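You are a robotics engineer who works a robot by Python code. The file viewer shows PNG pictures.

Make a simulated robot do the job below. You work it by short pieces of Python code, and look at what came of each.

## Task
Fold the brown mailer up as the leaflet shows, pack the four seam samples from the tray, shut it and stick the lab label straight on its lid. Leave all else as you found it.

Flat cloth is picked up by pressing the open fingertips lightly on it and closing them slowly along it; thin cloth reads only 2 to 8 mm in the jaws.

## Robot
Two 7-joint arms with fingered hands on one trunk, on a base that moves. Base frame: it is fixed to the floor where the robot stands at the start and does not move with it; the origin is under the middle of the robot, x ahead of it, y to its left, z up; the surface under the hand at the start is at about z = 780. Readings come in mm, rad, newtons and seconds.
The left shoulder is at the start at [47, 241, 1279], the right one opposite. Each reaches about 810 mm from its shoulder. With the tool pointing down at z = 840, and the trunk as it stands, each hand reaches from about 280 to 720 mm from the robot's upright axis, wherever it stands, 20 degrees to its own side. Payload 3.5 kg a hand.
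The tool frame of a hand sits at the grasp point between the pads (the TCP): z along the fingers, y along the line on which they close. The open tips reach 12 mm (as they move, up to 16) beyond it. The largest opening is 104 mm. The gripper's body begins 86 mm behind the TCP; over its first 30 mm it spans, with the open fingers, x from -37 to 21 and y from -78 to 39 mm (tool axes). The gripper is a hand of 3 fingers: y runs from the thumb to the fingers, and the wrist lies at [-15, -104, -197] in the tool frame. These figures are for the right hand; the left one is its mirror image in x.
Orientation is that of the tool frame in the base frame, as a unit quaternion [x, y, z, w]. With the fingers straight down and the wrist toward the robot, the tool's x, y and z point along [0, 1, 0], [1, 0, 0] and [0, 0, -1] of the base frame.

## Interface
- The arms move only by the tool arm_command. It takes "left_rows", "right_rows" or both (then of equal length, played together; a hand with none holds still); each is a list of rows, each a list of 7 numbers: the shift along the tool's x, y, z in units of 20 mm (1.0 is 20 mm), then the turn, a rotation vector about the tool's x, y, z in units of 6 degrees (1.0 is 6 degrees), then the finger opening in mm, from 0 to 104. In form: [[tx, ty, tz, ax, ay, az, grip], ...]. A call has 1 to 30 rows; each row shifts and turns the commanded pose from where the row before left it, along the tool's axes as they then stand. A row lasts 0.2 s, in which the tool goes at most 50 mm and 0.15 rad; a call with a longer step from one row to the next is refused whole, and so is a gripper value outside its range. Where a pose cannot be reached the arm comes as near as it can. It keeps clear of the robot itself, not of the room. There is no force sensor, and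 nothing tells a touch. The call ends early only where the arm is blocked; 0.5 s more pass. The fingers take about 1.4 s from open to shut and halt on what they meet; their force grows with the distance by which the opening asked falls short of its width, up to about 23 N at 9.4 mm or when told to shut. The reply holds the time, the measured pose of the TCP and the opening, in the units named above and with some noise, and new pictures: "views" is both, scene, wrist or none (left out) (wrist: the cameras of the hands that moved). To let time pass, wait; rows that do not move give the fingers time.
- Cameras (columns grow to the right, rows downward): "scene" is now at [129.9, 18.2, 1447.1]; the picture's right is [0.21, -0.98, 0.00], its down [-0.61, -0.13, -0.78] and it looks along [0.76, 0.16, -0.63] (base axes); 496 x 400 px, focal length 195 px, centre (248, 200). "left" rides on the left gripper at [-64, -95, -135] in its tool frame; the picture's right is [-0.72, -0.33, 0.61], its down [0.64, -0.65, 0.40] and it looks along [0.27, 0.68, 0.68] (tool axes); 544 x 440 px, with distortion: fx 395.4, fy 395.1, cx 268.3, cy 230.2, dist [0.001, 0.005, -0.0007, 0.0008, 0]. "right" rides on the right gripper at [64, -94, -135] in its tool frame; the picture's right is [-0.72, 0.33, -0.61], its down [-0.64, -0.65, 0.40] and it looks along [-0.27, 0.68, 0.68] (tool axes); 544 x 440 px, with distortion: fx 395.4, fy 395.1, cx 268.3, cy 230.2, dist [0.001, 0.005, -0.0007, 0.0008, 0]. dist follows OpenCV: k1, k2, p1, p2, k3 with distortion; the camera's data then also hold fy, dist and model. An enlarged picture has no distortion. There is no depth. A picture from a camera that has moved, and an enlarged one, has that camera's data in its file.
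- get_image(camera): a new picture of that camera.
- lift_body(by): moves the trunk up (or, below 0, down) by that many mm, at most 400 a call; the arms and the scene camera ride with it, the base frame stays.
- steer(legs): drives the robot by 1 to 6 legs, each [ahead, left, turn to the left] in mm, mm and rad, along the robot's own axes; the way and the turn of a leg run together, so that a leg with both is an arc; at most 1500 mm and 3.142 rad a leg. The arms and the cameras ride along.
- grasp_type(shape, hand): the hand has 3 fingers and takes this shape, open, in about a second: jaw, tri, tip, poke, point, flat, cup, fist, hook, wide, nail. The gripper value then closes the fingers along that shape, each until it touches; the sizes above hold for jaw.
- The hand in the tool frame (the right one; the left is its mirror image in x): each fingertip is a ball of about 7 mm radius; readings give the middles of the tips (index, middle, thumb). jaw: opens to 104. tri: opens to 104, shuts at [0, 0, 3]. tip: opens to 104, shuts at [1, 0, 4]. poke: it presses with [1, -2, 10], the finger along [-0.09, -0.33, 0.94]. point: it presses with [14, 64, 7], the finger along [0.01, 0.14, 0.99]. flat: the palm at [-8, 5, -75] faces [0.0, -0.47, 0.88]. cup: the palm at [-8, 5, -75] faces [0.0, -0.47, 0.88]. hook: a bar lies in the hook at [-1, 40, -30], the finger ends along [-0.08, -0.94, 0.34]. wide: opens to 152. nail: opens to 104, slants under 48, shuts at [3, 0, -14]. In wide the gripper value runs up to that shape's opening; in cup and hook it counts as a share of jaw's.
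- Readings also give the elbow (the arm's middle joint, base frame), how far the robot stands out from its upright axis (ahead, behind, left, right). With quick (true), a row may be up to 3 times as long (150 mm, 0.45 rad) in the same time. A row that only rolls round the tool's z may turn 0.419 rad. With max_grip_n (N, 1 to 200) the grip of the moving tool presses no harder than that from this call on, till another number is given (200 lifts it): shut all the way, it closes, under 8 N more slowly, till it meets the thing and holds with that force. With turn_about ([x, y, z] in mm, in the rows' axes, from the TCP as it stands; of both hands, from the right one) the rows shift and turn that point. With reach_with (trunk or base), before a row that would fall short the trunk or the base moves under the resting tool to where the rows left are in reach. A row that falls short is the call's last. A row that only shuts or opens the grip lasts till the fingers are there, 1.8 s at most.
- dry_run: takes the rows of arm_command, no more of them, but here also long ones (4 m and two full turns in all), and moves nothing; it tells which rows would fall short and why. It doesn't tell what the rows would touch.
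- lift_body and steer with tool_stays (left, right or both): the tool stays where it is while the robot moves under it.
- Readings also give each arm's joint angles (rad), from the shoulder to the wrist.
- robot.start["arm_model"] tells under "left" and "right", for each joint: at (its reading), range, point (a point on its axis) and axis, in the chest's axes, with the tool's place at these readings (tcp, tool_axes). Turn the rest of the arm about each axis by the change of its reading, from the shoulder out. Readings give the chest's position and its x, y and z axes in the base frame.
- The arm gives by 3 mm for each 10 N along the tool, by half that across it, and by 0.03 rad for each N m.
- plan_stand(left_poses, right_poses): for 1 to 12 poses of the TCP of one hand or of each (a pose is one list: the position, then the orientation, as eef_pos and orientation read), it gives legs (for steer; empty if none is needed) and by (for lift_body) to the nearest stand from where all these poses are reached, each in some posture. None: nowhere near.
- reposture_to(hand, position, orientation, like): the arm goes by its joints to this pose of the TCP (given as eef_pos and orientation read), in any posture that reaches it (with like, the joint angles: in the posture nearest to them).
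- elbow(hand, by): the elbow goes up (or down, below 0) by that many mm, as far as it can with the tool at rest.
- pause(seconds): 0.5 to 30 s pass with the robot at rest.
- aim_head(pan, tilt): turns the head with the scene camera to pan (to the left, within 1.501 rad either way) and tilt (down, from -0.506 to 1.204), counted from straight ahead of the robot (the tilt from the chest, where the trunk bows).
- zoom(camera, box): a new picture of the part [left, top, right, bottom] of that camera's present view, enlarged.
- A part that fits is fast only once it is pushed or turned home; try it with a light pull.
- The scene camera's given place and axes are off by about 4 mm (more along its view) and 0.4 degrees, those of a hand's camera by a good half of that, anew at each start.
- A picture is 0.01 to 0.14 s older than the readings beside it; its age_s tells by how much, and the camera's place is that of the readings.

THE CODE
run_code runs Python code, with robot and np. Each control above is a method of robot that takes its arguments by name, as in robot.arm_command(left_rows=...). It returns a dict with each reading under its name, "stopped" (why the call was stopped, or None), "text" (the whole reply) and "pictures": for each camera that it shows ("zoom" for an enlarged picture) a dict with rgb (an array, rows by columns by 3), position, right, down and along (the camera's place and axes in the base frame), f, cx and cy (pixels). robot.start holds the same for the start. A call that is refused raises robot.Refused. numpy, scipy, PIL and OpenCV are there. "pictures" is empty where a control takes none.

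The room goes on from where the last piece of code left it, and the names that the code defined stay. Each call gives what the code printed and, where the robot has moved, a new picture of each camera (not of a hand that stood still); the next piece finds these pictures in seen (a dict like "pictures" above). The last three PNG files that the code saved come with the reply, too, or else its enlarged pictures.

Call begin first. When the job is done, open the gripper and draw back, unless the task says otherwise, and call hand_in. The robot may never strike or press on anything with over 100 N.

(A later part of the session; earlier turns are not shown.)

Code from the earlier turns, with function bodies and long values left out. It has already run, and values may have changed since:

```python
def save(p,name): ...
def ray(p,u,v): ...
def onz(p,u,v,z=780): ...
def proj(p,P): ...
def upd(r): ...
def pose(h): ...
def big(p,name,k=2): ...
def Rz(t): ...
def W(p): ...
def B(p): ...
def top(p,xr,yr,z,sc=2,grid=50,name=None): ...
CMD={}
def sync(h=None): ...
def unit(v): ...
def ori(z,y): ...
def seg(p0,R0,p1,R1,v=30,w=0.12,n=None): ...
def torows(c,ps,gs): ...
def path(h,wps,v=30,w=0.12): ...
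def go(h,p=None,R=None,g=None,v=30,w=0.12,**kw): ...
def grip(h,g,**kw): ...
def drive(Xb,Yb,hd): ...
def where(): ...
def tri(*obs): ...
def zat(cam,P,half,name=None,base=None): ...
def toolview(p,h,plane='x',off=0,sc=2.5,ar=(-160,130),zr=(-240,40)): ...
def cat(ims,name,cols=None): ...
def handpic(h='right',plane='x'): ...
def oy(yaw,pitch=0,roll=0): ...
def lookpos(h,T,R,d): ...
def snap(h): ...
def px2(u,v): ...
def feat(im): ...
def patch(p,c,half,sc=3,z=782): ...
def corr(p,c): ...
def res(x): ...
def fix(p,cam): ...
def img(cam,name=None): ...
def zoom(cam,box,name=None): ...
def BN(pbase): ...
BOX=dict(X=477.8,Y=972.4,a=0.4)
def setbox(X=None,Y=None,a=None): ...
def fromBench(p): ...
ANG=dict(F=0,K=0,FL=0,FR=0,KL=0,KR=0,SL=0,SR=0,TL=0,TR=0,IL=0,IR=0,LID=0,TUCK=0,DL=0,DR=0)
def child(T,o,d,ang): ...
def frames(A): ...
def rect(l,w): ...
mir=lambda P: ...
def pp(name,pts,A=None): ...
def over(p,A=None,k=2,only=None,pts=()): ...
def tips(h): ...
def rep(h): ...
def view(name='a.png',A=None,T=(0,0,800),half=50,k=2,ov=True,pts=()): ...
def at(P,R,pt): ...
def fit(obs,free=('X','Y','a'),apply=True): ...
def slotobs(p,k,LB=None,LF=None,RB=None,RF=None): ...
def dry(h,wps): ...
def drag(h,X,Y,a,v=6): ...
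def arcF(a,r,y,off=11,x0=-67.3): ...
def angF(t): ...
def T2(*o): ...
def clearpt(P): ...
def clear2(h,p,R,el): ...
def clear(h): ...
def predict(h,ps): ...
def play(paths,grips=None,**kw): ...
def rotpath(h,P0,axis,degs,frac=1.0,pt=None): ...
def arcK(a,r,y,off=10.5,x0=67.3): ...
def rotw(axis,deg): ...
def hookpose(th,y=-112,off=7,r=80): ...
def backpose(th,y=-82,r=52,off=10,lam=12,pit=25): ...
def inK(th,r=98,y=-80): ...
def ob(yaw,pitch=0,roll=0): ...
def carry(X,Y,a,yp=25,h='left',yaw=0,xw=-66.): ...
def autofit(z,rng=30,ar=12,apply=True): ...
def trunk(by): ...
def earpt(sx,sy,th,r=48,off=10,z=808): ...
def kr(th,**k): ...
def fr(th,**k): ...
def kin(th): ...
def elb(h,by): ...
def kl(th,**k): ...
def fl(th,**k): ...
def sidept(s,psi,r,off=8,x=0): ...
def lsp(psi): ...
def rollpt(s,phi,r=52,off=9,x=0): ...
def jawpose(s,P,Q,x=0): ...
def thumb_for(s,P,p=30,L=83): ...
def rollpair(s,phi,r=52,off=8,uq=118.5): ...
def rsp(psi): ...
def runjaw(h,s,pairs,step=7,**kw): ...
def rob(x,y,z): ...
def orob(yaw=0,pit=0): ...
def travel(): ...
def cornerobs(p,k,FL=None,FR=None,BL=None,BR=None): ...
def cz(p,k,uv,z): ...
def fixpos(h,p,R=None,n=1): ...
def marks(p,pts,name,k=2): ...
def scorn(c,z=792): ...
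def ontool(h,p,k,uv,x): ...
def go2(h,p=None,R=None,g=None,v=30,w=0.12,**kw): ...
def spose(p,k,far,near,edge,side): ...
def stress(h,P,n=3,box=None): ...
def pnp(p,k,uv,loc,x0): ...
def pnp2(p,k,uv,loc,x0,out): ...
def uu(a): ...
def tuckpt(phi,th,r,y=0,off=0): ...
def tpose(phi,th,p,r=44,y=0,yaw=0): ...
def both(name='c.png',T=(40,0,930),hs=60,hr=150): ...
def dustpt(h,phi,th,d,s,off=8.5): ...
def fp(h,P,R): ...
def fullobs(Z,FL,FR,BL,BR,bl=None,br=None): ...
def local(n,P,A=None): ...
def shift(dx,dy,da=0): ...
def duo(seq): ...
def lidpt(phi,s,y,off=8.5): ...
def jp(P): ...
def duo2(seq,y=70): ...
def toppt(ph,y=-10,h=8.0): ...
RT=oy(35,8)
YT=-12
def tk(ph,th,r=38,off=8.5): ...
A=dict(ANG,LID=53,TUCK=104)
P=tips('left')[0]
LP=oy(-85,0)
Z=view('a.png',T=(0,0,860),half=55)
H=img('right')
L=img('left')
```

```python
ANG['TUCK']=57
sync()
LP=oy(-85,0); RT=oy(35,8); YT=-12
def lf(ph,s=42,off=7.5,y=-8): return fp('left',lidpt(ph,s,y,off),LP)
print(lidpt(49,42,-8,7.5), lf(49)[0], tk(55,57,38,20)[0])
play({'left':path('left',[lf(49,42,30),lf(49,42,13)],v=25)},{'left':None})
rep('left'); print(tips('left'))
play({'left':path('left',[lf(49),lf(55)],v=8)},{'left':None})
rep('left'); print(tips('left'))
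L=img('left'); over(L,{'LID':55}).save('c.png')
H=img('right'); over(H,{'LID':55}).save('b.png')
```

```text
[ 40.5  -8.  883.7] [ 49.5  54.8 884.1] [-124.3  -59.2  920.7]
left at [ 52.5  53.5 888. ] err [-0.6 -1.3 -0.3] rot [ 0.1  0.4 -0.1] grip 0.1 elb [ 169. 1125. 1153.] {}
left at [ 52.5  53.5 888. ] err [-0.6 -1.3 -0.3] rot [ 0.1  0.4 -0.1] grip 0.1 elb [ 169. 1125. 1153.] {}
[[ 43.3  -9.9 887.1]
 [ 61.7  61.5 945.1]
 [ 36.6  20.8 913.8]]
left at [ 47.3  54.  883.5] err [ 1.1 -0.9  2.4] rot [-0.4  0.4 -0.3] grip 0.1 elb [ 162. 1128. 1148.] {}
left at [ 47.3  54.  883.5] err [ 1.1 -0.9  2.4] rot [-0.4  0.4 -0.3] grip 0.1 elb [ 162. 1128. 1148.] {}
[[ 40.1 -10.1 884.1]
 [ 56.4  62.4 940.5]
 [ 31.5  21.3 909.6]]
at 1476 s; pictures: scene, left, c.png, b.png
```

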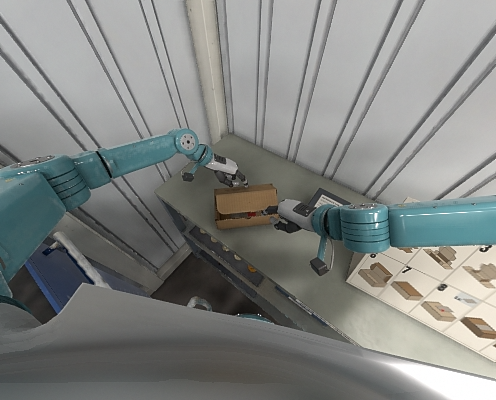

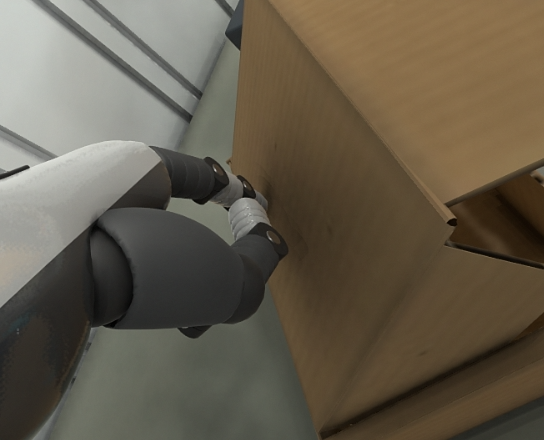

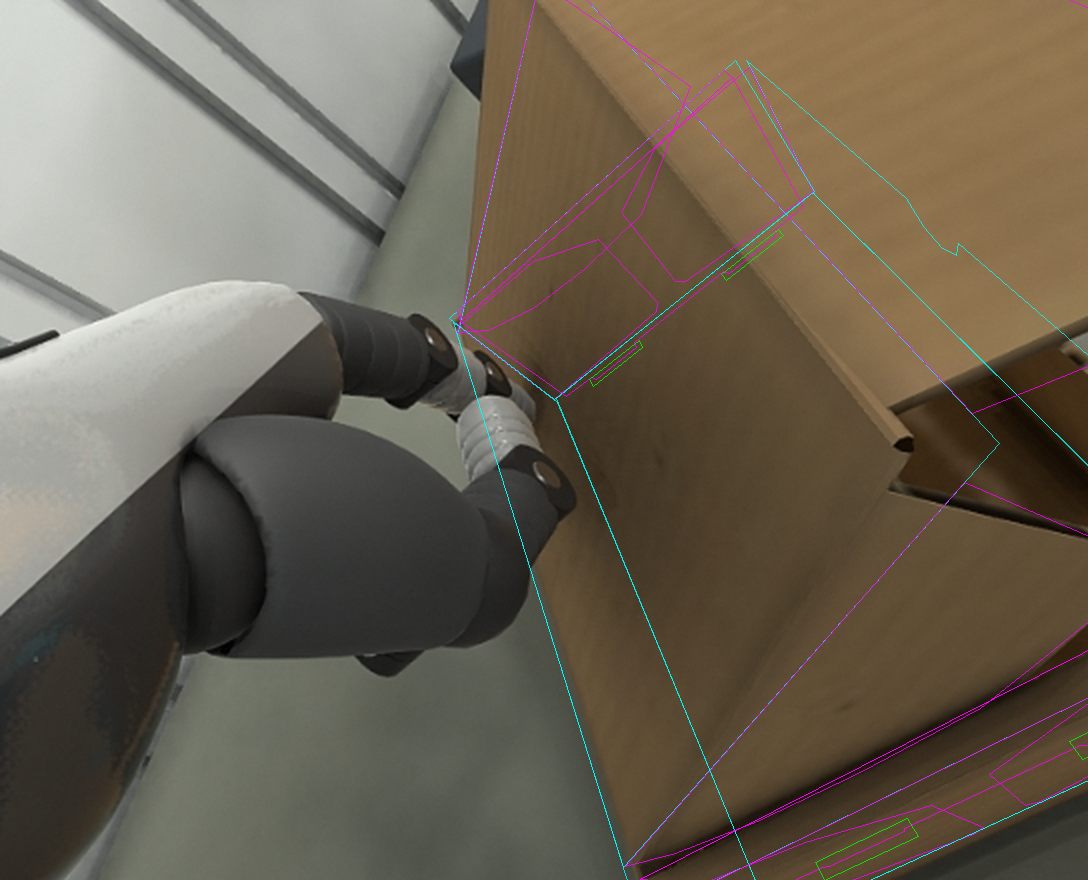

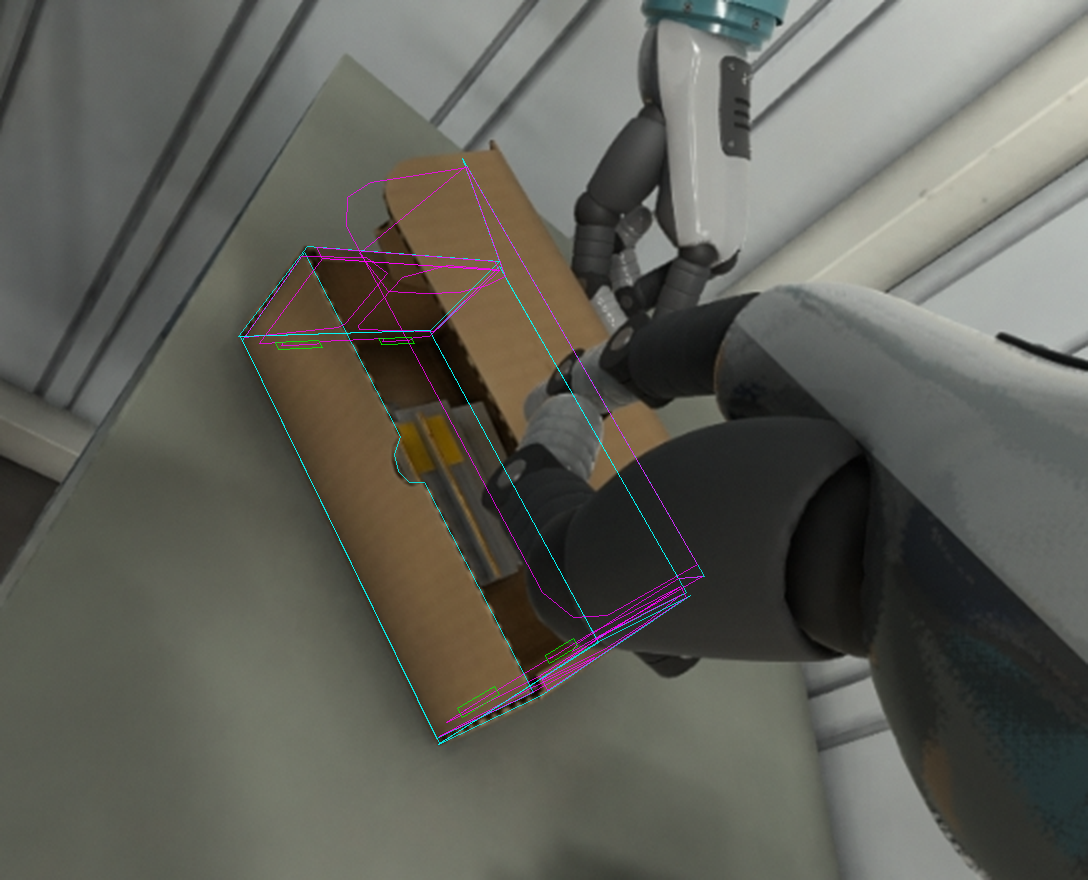

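```python
play({'left':path('left',[lf(60)],v=8)},{'left':None})
rep('left'); print(tips('left'))
L=img('left'); over(L,{'LID':55}).save('c.png')
H=img('right'); over(H,{'LID':55}).save('b.png')
```

```text
left at [ 45.3  54.2 880. ] err [ 1.6 -0.7  1.6] rot [-0.5  0.4 -0.4] grip 96.1 elb [ 162. 1127. 1149.] {}
left at [ 45.3  54.2 880. ] err [ 1.6 -0.7  1.6] rot [-0.5  0.4 -0.4] grip 96.1 elb [ 162. 1127. 1149.] {}
[[ 38.2  -9.9 880.8]
 [ 54.4  62.8 937. ]
 [ 29.6  21.6 906.1]]
at 1477 s; pictures: scene, left, c.png, b.png
```

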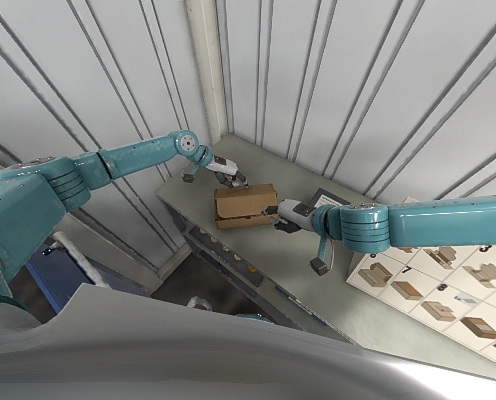

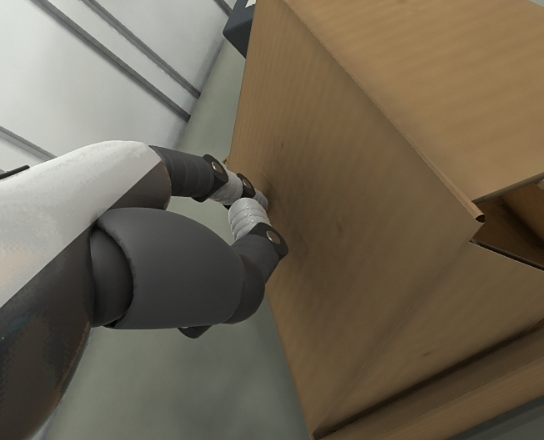

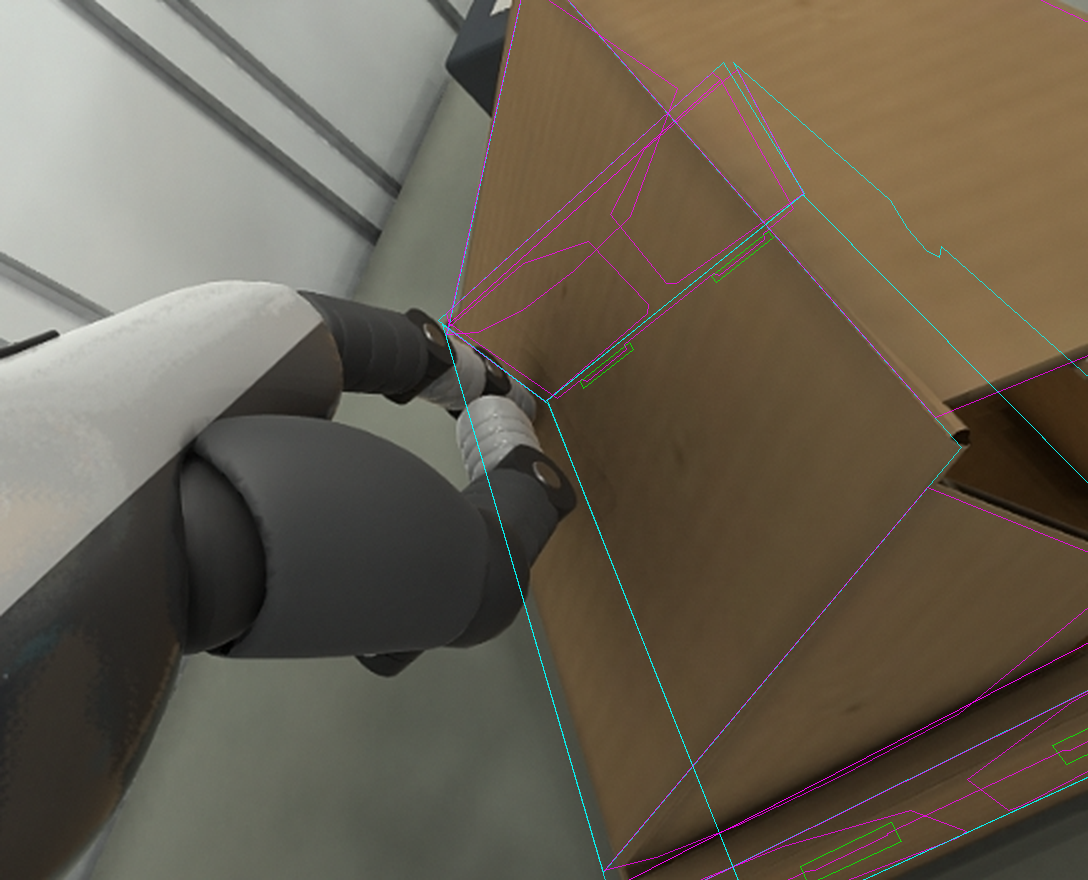

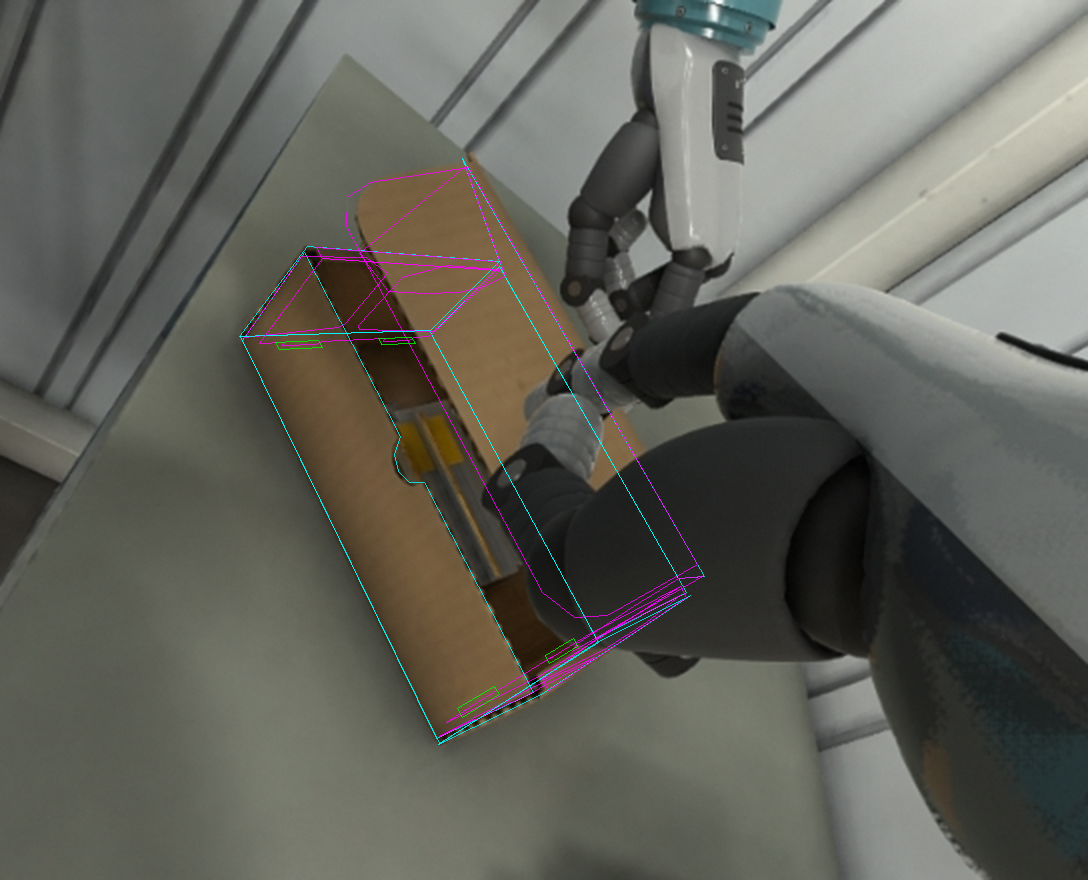

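```python
play({'right':path('right',[tk(55,55,36,22),tk(55,60,36,12)],v=25)},{'right':None})
rep('right'); print(tips('right')[0], tuckpt(55,60,36,YT,12))
play({'right':path('right',[tk(55,t,36,7.5) for t in (62,68,74,80,86)],v=10)},{'right':None})
rep('right'); rep('left'); print(tips('right')[0], tuckpt(55,86,36,YT,7.5))
A={'LID':55,'TUCK':84}
L=img('left'); over(L,A).save('c.png')
H=img('right'); over(H,A).save('b.png')
Z=view('a.png',A,T=(0,0,860),half=55)
```

```text
right at [-117.5  -57.7  910.6] err [ 1.7  1.5 -1.4] rot [0.1 0.2 0.2] grip 0.0 elb [ 545.  466. 1210.] {}
right at [-117.5  -57.7  910.6] err [ 1.7  1.5 -1.4] rot [0.1 0.2 0.2] grip 0.0 elb [ 545.  466. 1210.] {}
[-74.6 -10.2 918.5] [-76.5 -12.  920.4]
right at [-109.8  -57.2  894.7] err [0.3 2.  1.6] rot [-0.3  0.1 -0.2] grip 96.3 elb [ 539.  473. 1195.] {}
right at [-109.8  -57.2  894.7] err [0.3 2.  1.6] rot [-0.3  0.1 -0.2] grip 96.3 elb [ 539.  473. 1195.] {}
left at [ 43.5  54.1 879.4] err [-0.2 -0.7  1. ] rot [-0.3  0.3 -0.1] grip 96.1 elb [ 162. 1125. 1146.] {}
[-68.2 -10.7 903.3] [-67.3 -12.  901.5]
at 1480 s; pictures: scene, right, c.png, b.png, a.png
```

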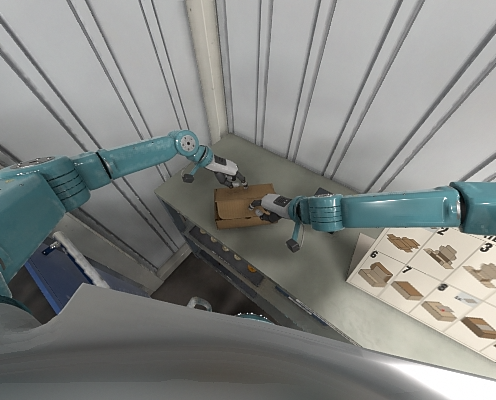

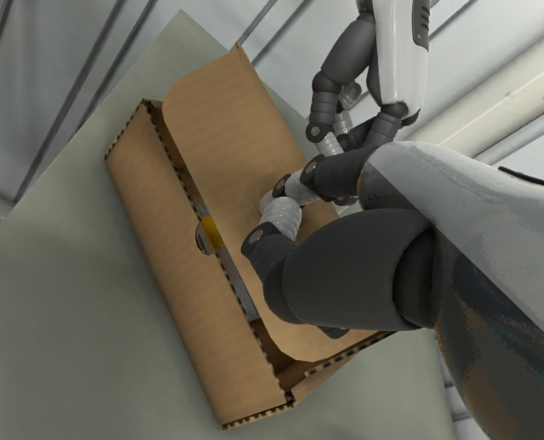

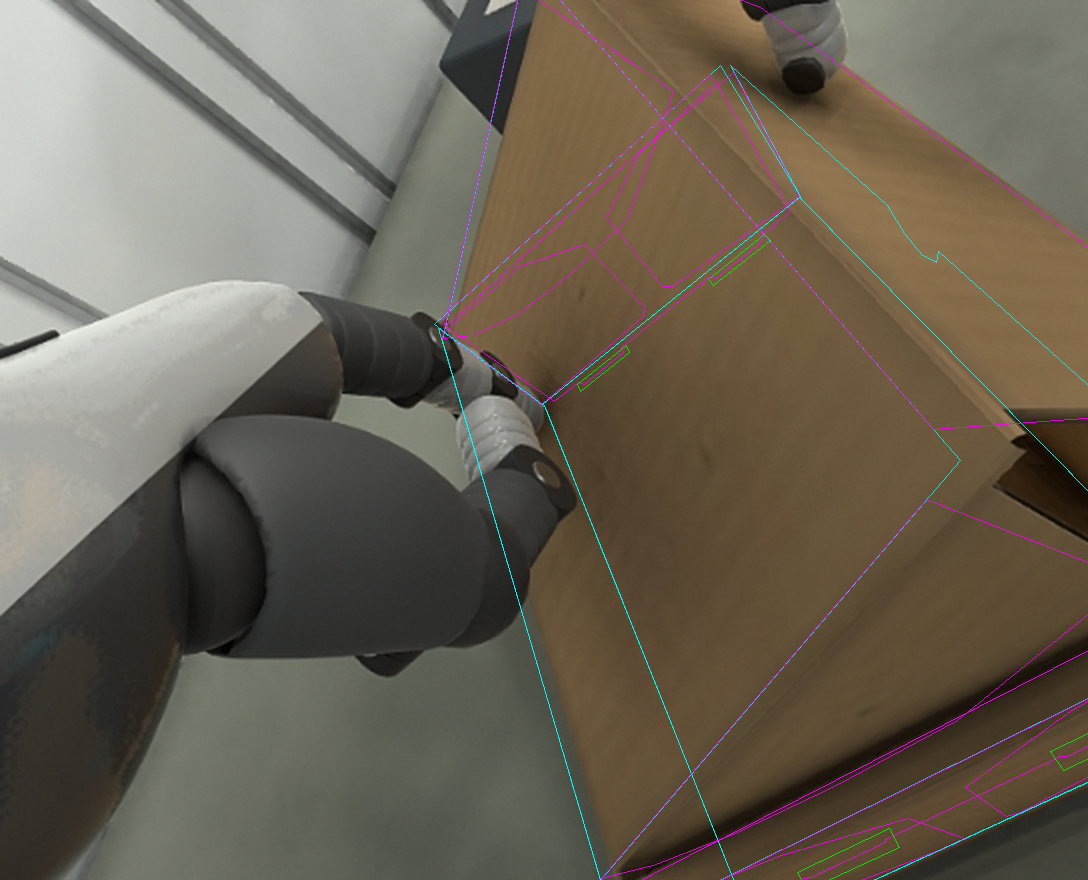

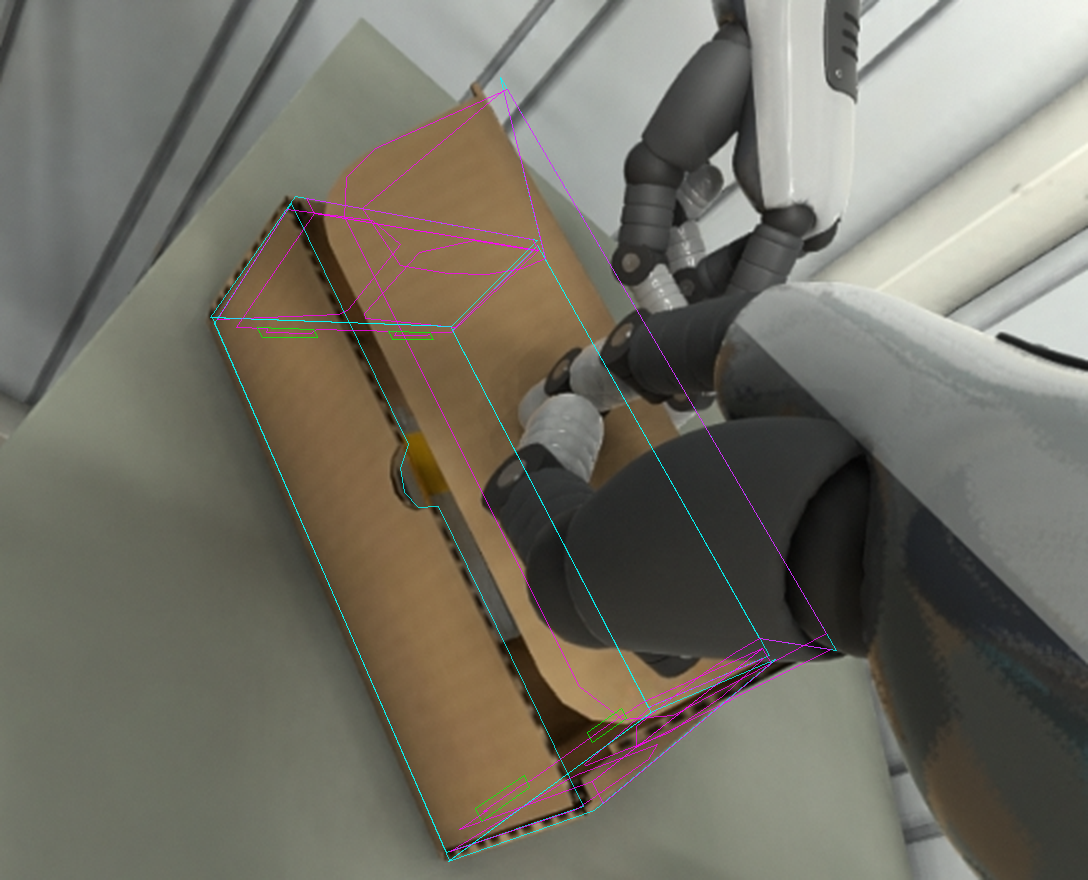

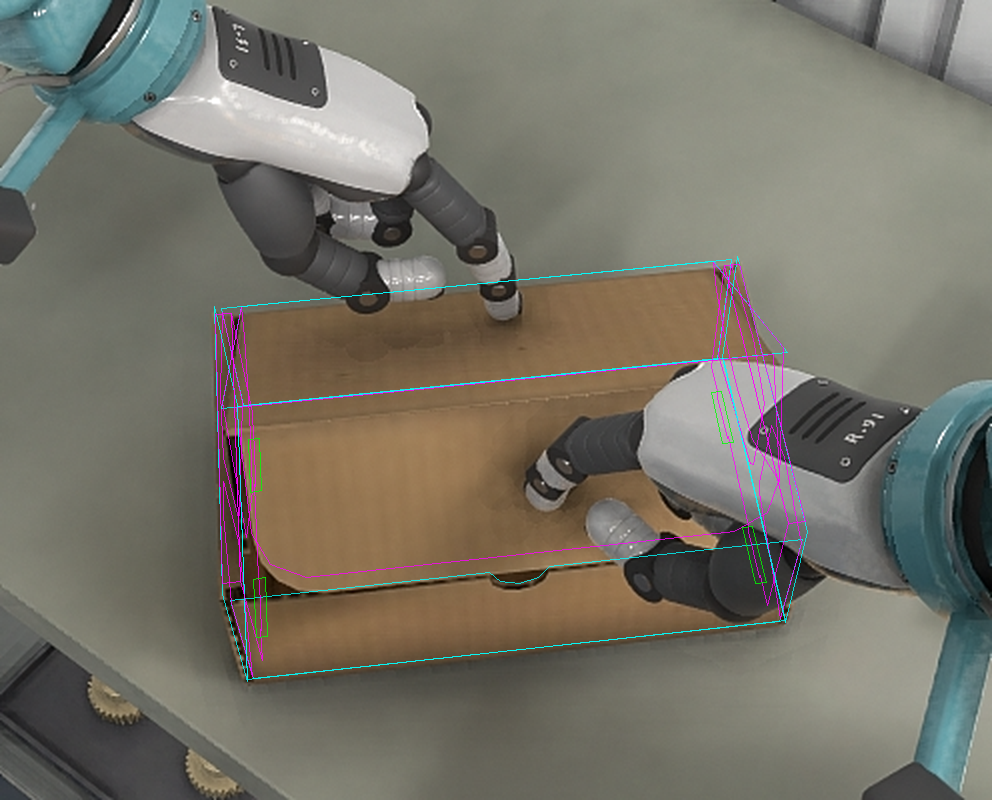

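```python
fit([(H,2,476,88,'LID',(129.5,98,-1)),(L,2,1019,440,'LID',(129.5,98,-1)),(Z,2,224,433,'LID',(129.5,98,-1))],free=('LID',))
for th in (65,70,75,80):
    A=dict(ANG);A['TUCK']=th
    print(th,[((proj(p,W(pp('TUCK',[q],A)[0]))+0.5)*2).round() for p,q in ((H,(63,0,0)),(Z,(63,0,0)),(H,(63,-65,0)))])
ph=ANG['LID']; t=tips('right')[0]; E=tuckpt(ph,0,0); d=t-E; r=np.hypot(d[0],d[2]); ang=np.degrees(np.arctan2(-d[0],d[2]))
print('from finger',ph,ang-ph+np.degrees(np.arcsin(8.5/r)),r)
over(H,{'TUCK':76}).save('b.png'); over(L,{'TUCK':76}).save('c.png')
```

```text
{'LID': np.float64(59.4)} res [-1.  3. -3. 22.  1.  0.]
65 [array([418., 432.]), array([528., 589.]), array([531., 662.])]
70 [array([418., 439.]), array([527., 587.]), array([528., 664.])]
75 [array([419., 445.]), array([526., 584.]), array([526., 665.])]
80 [array([422., 451.]), array([524., 579.]), array([526., 665.])]
from finger 59.41346017694856 77.41564942748695 27.333486125294023
at 1480 s; pictures: b.png, c.png
```

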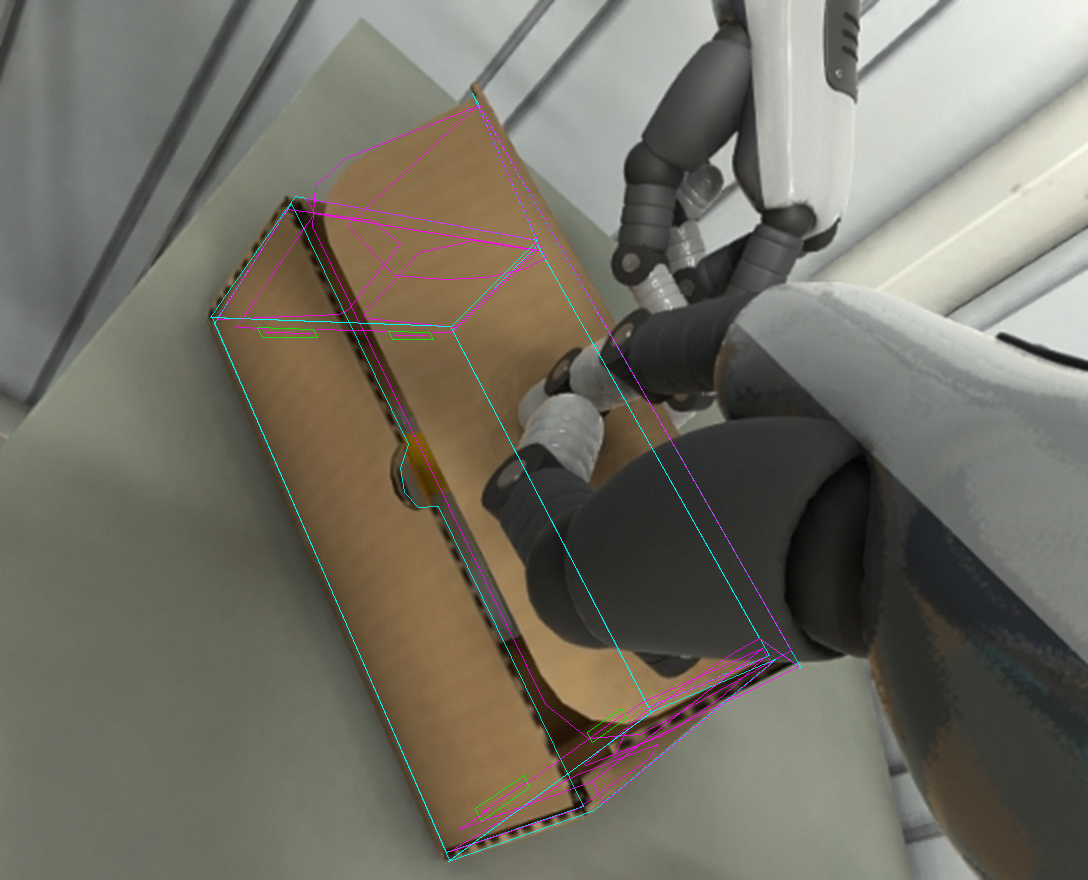

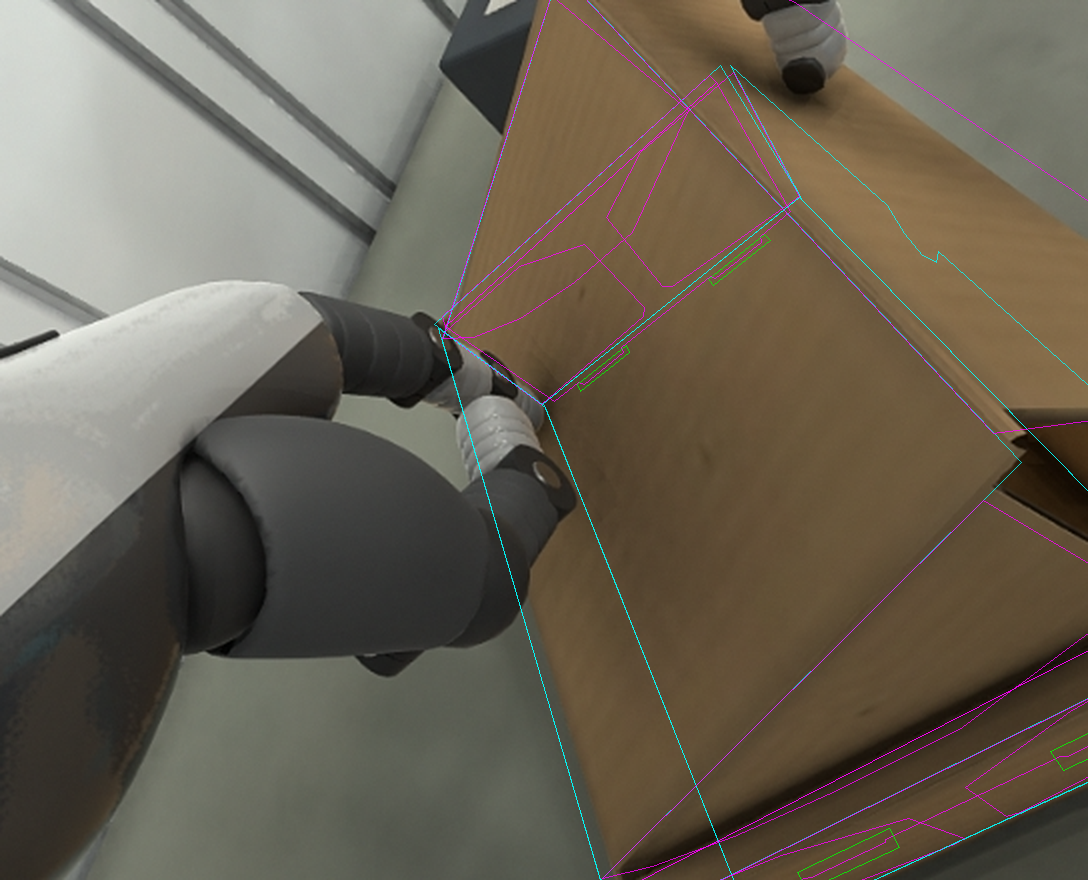

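```python
play({'right':path('right',[tk(57,72,30,8.5),tk(56,62,33,10),tk(55,60,38,15),tk(55,60,49,15)],v=15)},{'right':None})
H=img('right'); over(H,{'LID':55,'TUCK':61}).save('b.png')
play({'right':path('right',[tk(54,t,r,7.5) for t,r in ((62,49),(70,48),(78,47),(86,45),(92,43))],v=12)},{'right':None})
rep('right'); rep('left'); print(tips('right')[0], tuckpt(54,92,43,YT,7.5),tips('left')[0])
A={'LID':55,'TUCK':90}
L=img('left'); over(L,A).save('c.png')
H=img('right'); over(H,A).save('a.png')
```

```text
right at [-131.6  -58.9  909.1] err [ 0.7  0.3 -0.1] rot [0.  0.2 0.3] grip 0.1 elb [ 541.  459. 1204.] {}
right at [-110.3  -57.7  887.2] err [0.2 1.5 0.5] rot [-0.1  0.5 -0.2] grip 95.9 elb [ 539.  473. 1192.] {}
right at [-110.3  -57.7  887.2] err [0.2 1.5 0.5] rot [-0.1  0.5 -0.2] grip 95.9 elb [ 539.  473. 1192.] {}
left at [ 44.5  53.8 878.6] err [ 0.9 -1.   0.2] rot [-0.2  0.4  0. ] grip 96.1 elb [ 160. 1129. 1145.] {}
[-69.4 -10.7 895.6] [-67.7 -12.  895.2] [ 37.1 -10.6 878.4]
at 1482 s; pictures: scene, right, b.png, c.png, a.png
```

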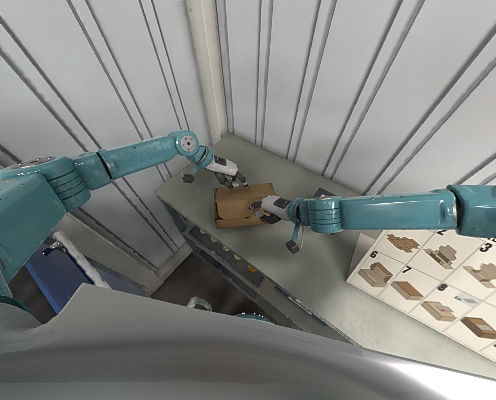

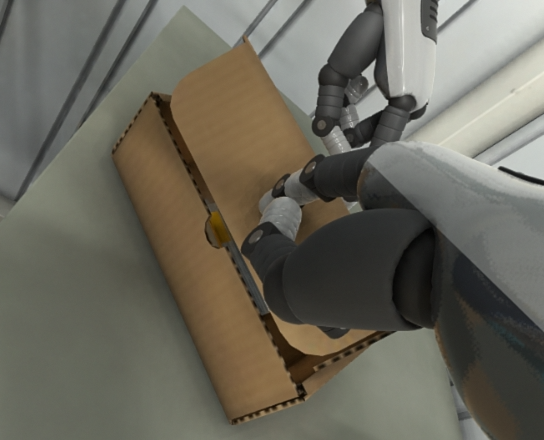

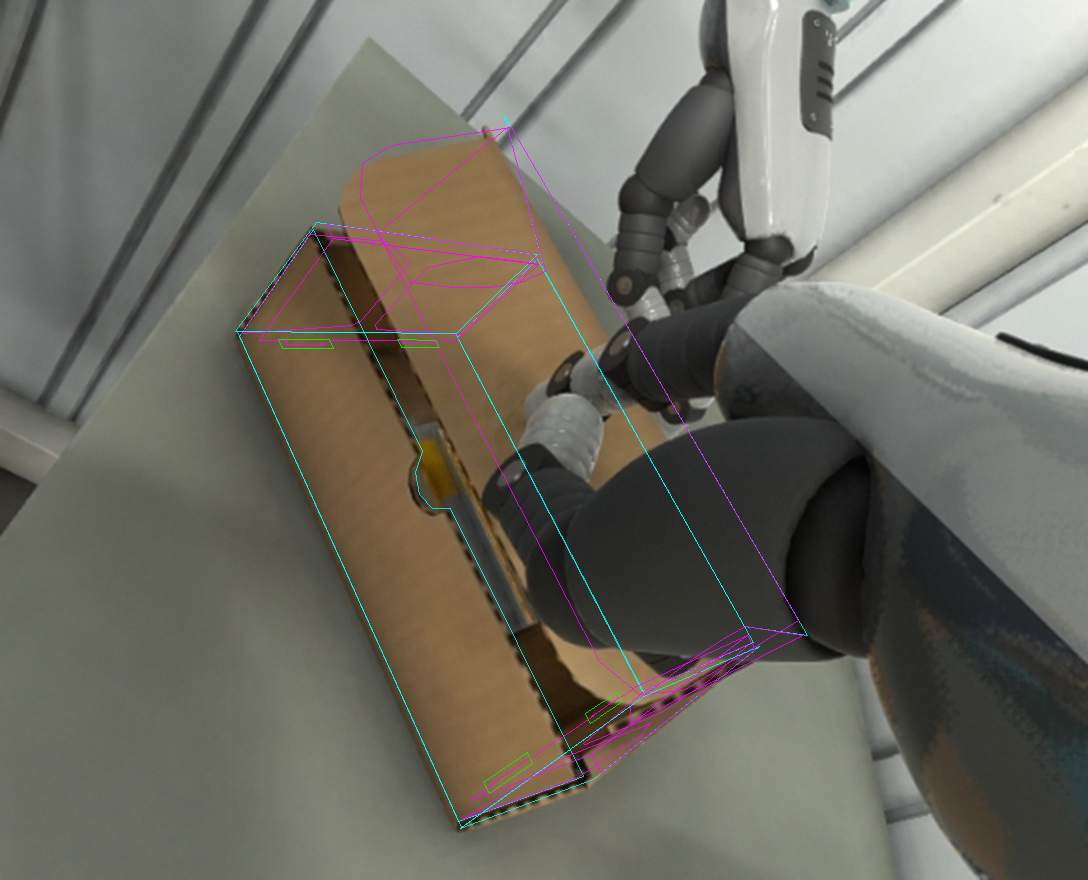

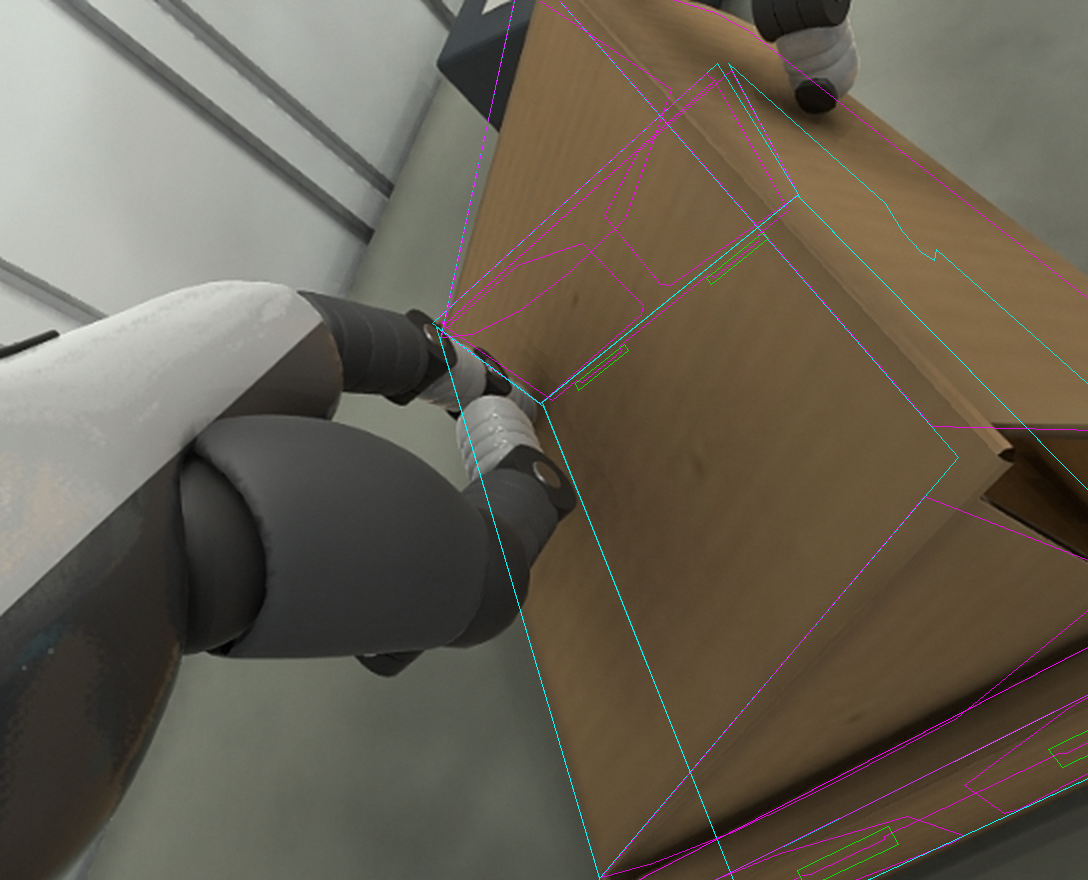

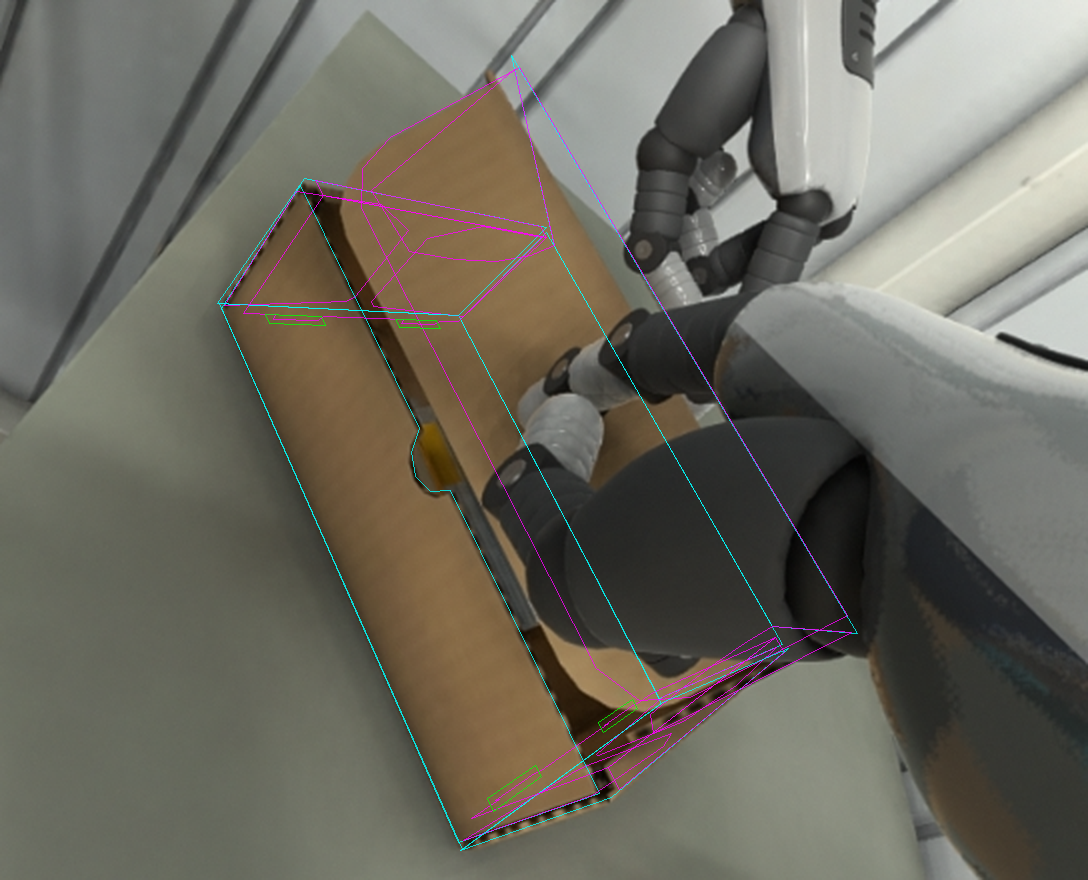

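```python
play({'right':path('right',[tk(58,t,r,6.5) for t,r in ((92,34.5),(98,34),(104,33.5))],v=8)},{'right':None})
rep('right'); rep('left'); print(tips('right')[0], tuckpt(58,104,33.5,YT,6.5),tips('left')[0])
A={'LID':58.5,'TUCK':101}
L=img('left'); over(L,A).save('c.png')
H=img('right'); over(H,A).save('b.png')
Z=view('a.png',A,T=(0,0,860),half=55)
```

```text
right at [-102.8  -57.8  881.1] err [-0.9  1.4  0.3] rot [-0.2  0.5 -0.4] grip 95.9 elb [ 538.  479. 1191.] {}
right at [-102.8  -57.8  881.1] err [-0.9  1.4  0.3] rot [-0.2  0.5 -0.4] grip 95.9 elb [ 538.  479. 1191.] {}
left at [ 44.   55.  879.1] err [0.3 0.2 0.7] rot [-0.2  0.4 -0.2] grip 0.2 elb [ 160. 1129. 1145.] {}
[-61.  -10.6 889.9] [-59.1 -12.  889.3] [ 36.8  -9.4 878.9]
at 1483 s; pictures: scene, right, left, c.png, b.png, a.png
```

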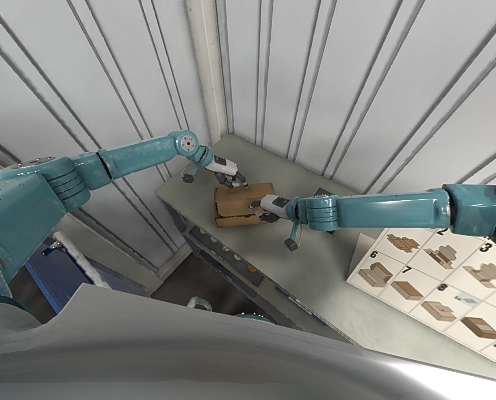

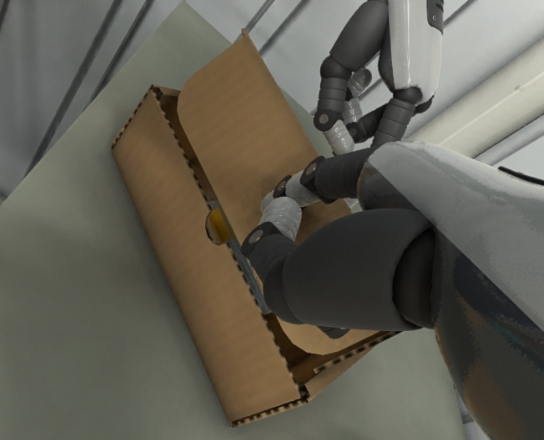

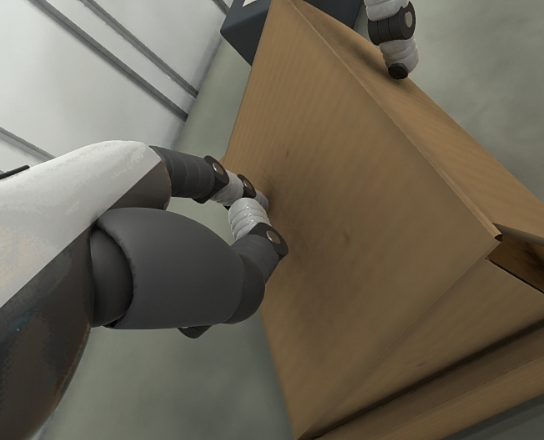

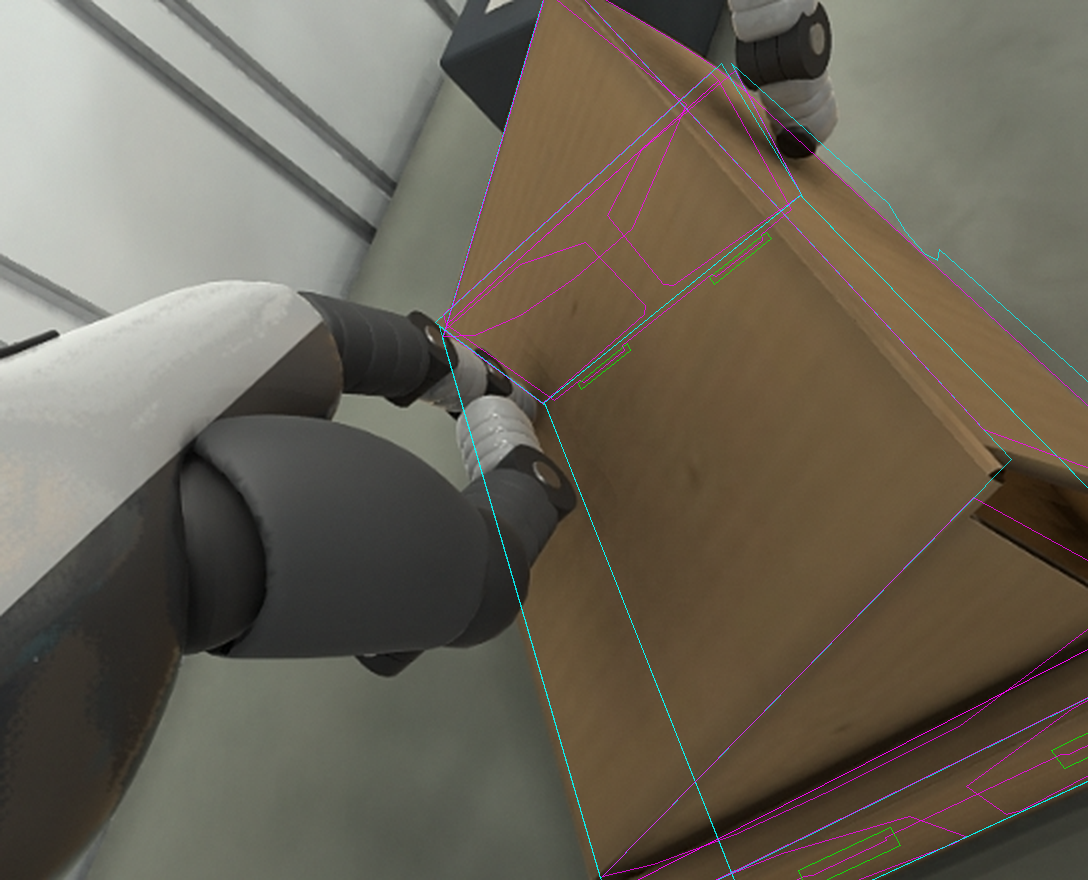

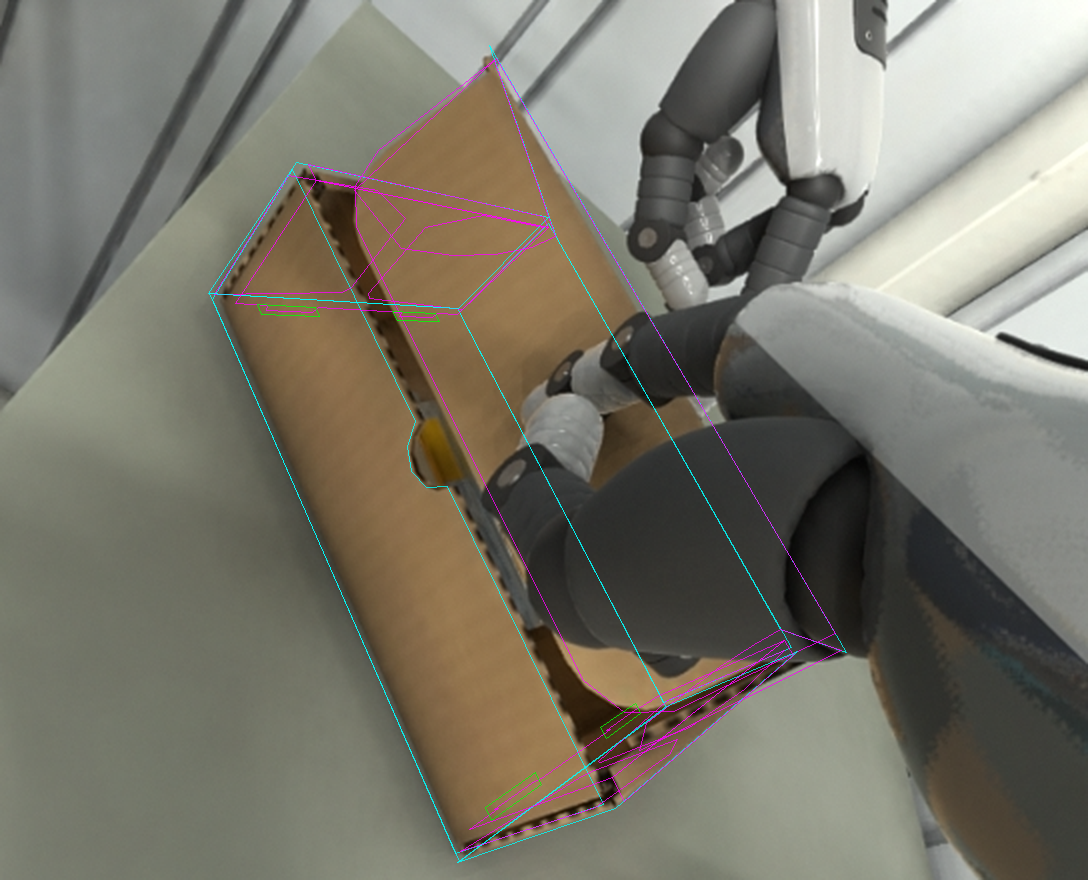

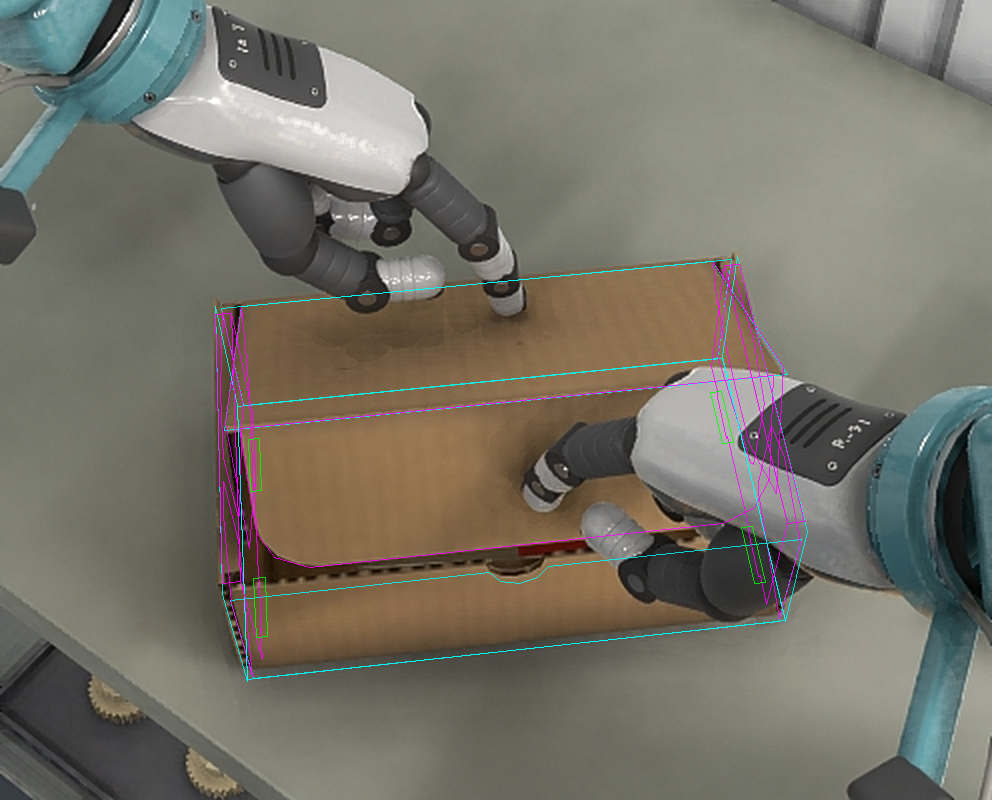

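```python
b0=dict(BOX)
fit(fullobs(H,(305,172),(612,801),None,None,(222,297),(462,852))+fullobs(Z,(221,583),None,(216,302),(735,255),(246,668)),free=('X','Y','a'))
fit([(H,2,487,62,'LID',(129.5,98,-1)),(L,2,996,474,'LID',(129.5,98,-1)),(Z,2,224,428,'LID',(129.5,98,-1))],free=('LID',))
ph=ANG['LID']; t=tips('right')[0]; E=tuckpt(ph,0,0); d=t-E; r=np.hypot(d[0],d[2]); ang=np.degrees(np.arctan2(-d[0],d[2]))%360
print('from finger',ph,ang-ph+np.degrees(np.arcsin(8.5/r)),r,t,tips('left')[0])
ANG['TUCK']=100
over(H).save('b.png'); over(L).save('c.png'); over(Z).save('a.png')
```

```text
{'X': np.float64(511.9), 'Y': np.float64(964.1), 'a': np.float64(43.6)} res [  3. -12.  11.   4.  -5.  -3.  -3.   6.  -5.  -2.  -4.  -6.   6.  -5.  -2.   4.]
{'LID': np.float64(60.9)} res [ 1. -5. -0. 18. -0.  1.]
from finger 60.873278632196346 95.80951864026436 30.6100512354353 [-65.3 -11.5 889.9] [ 32.5  -9.3 878.9]
at 1483 s; pictures: b.png, c.png, a.png
```

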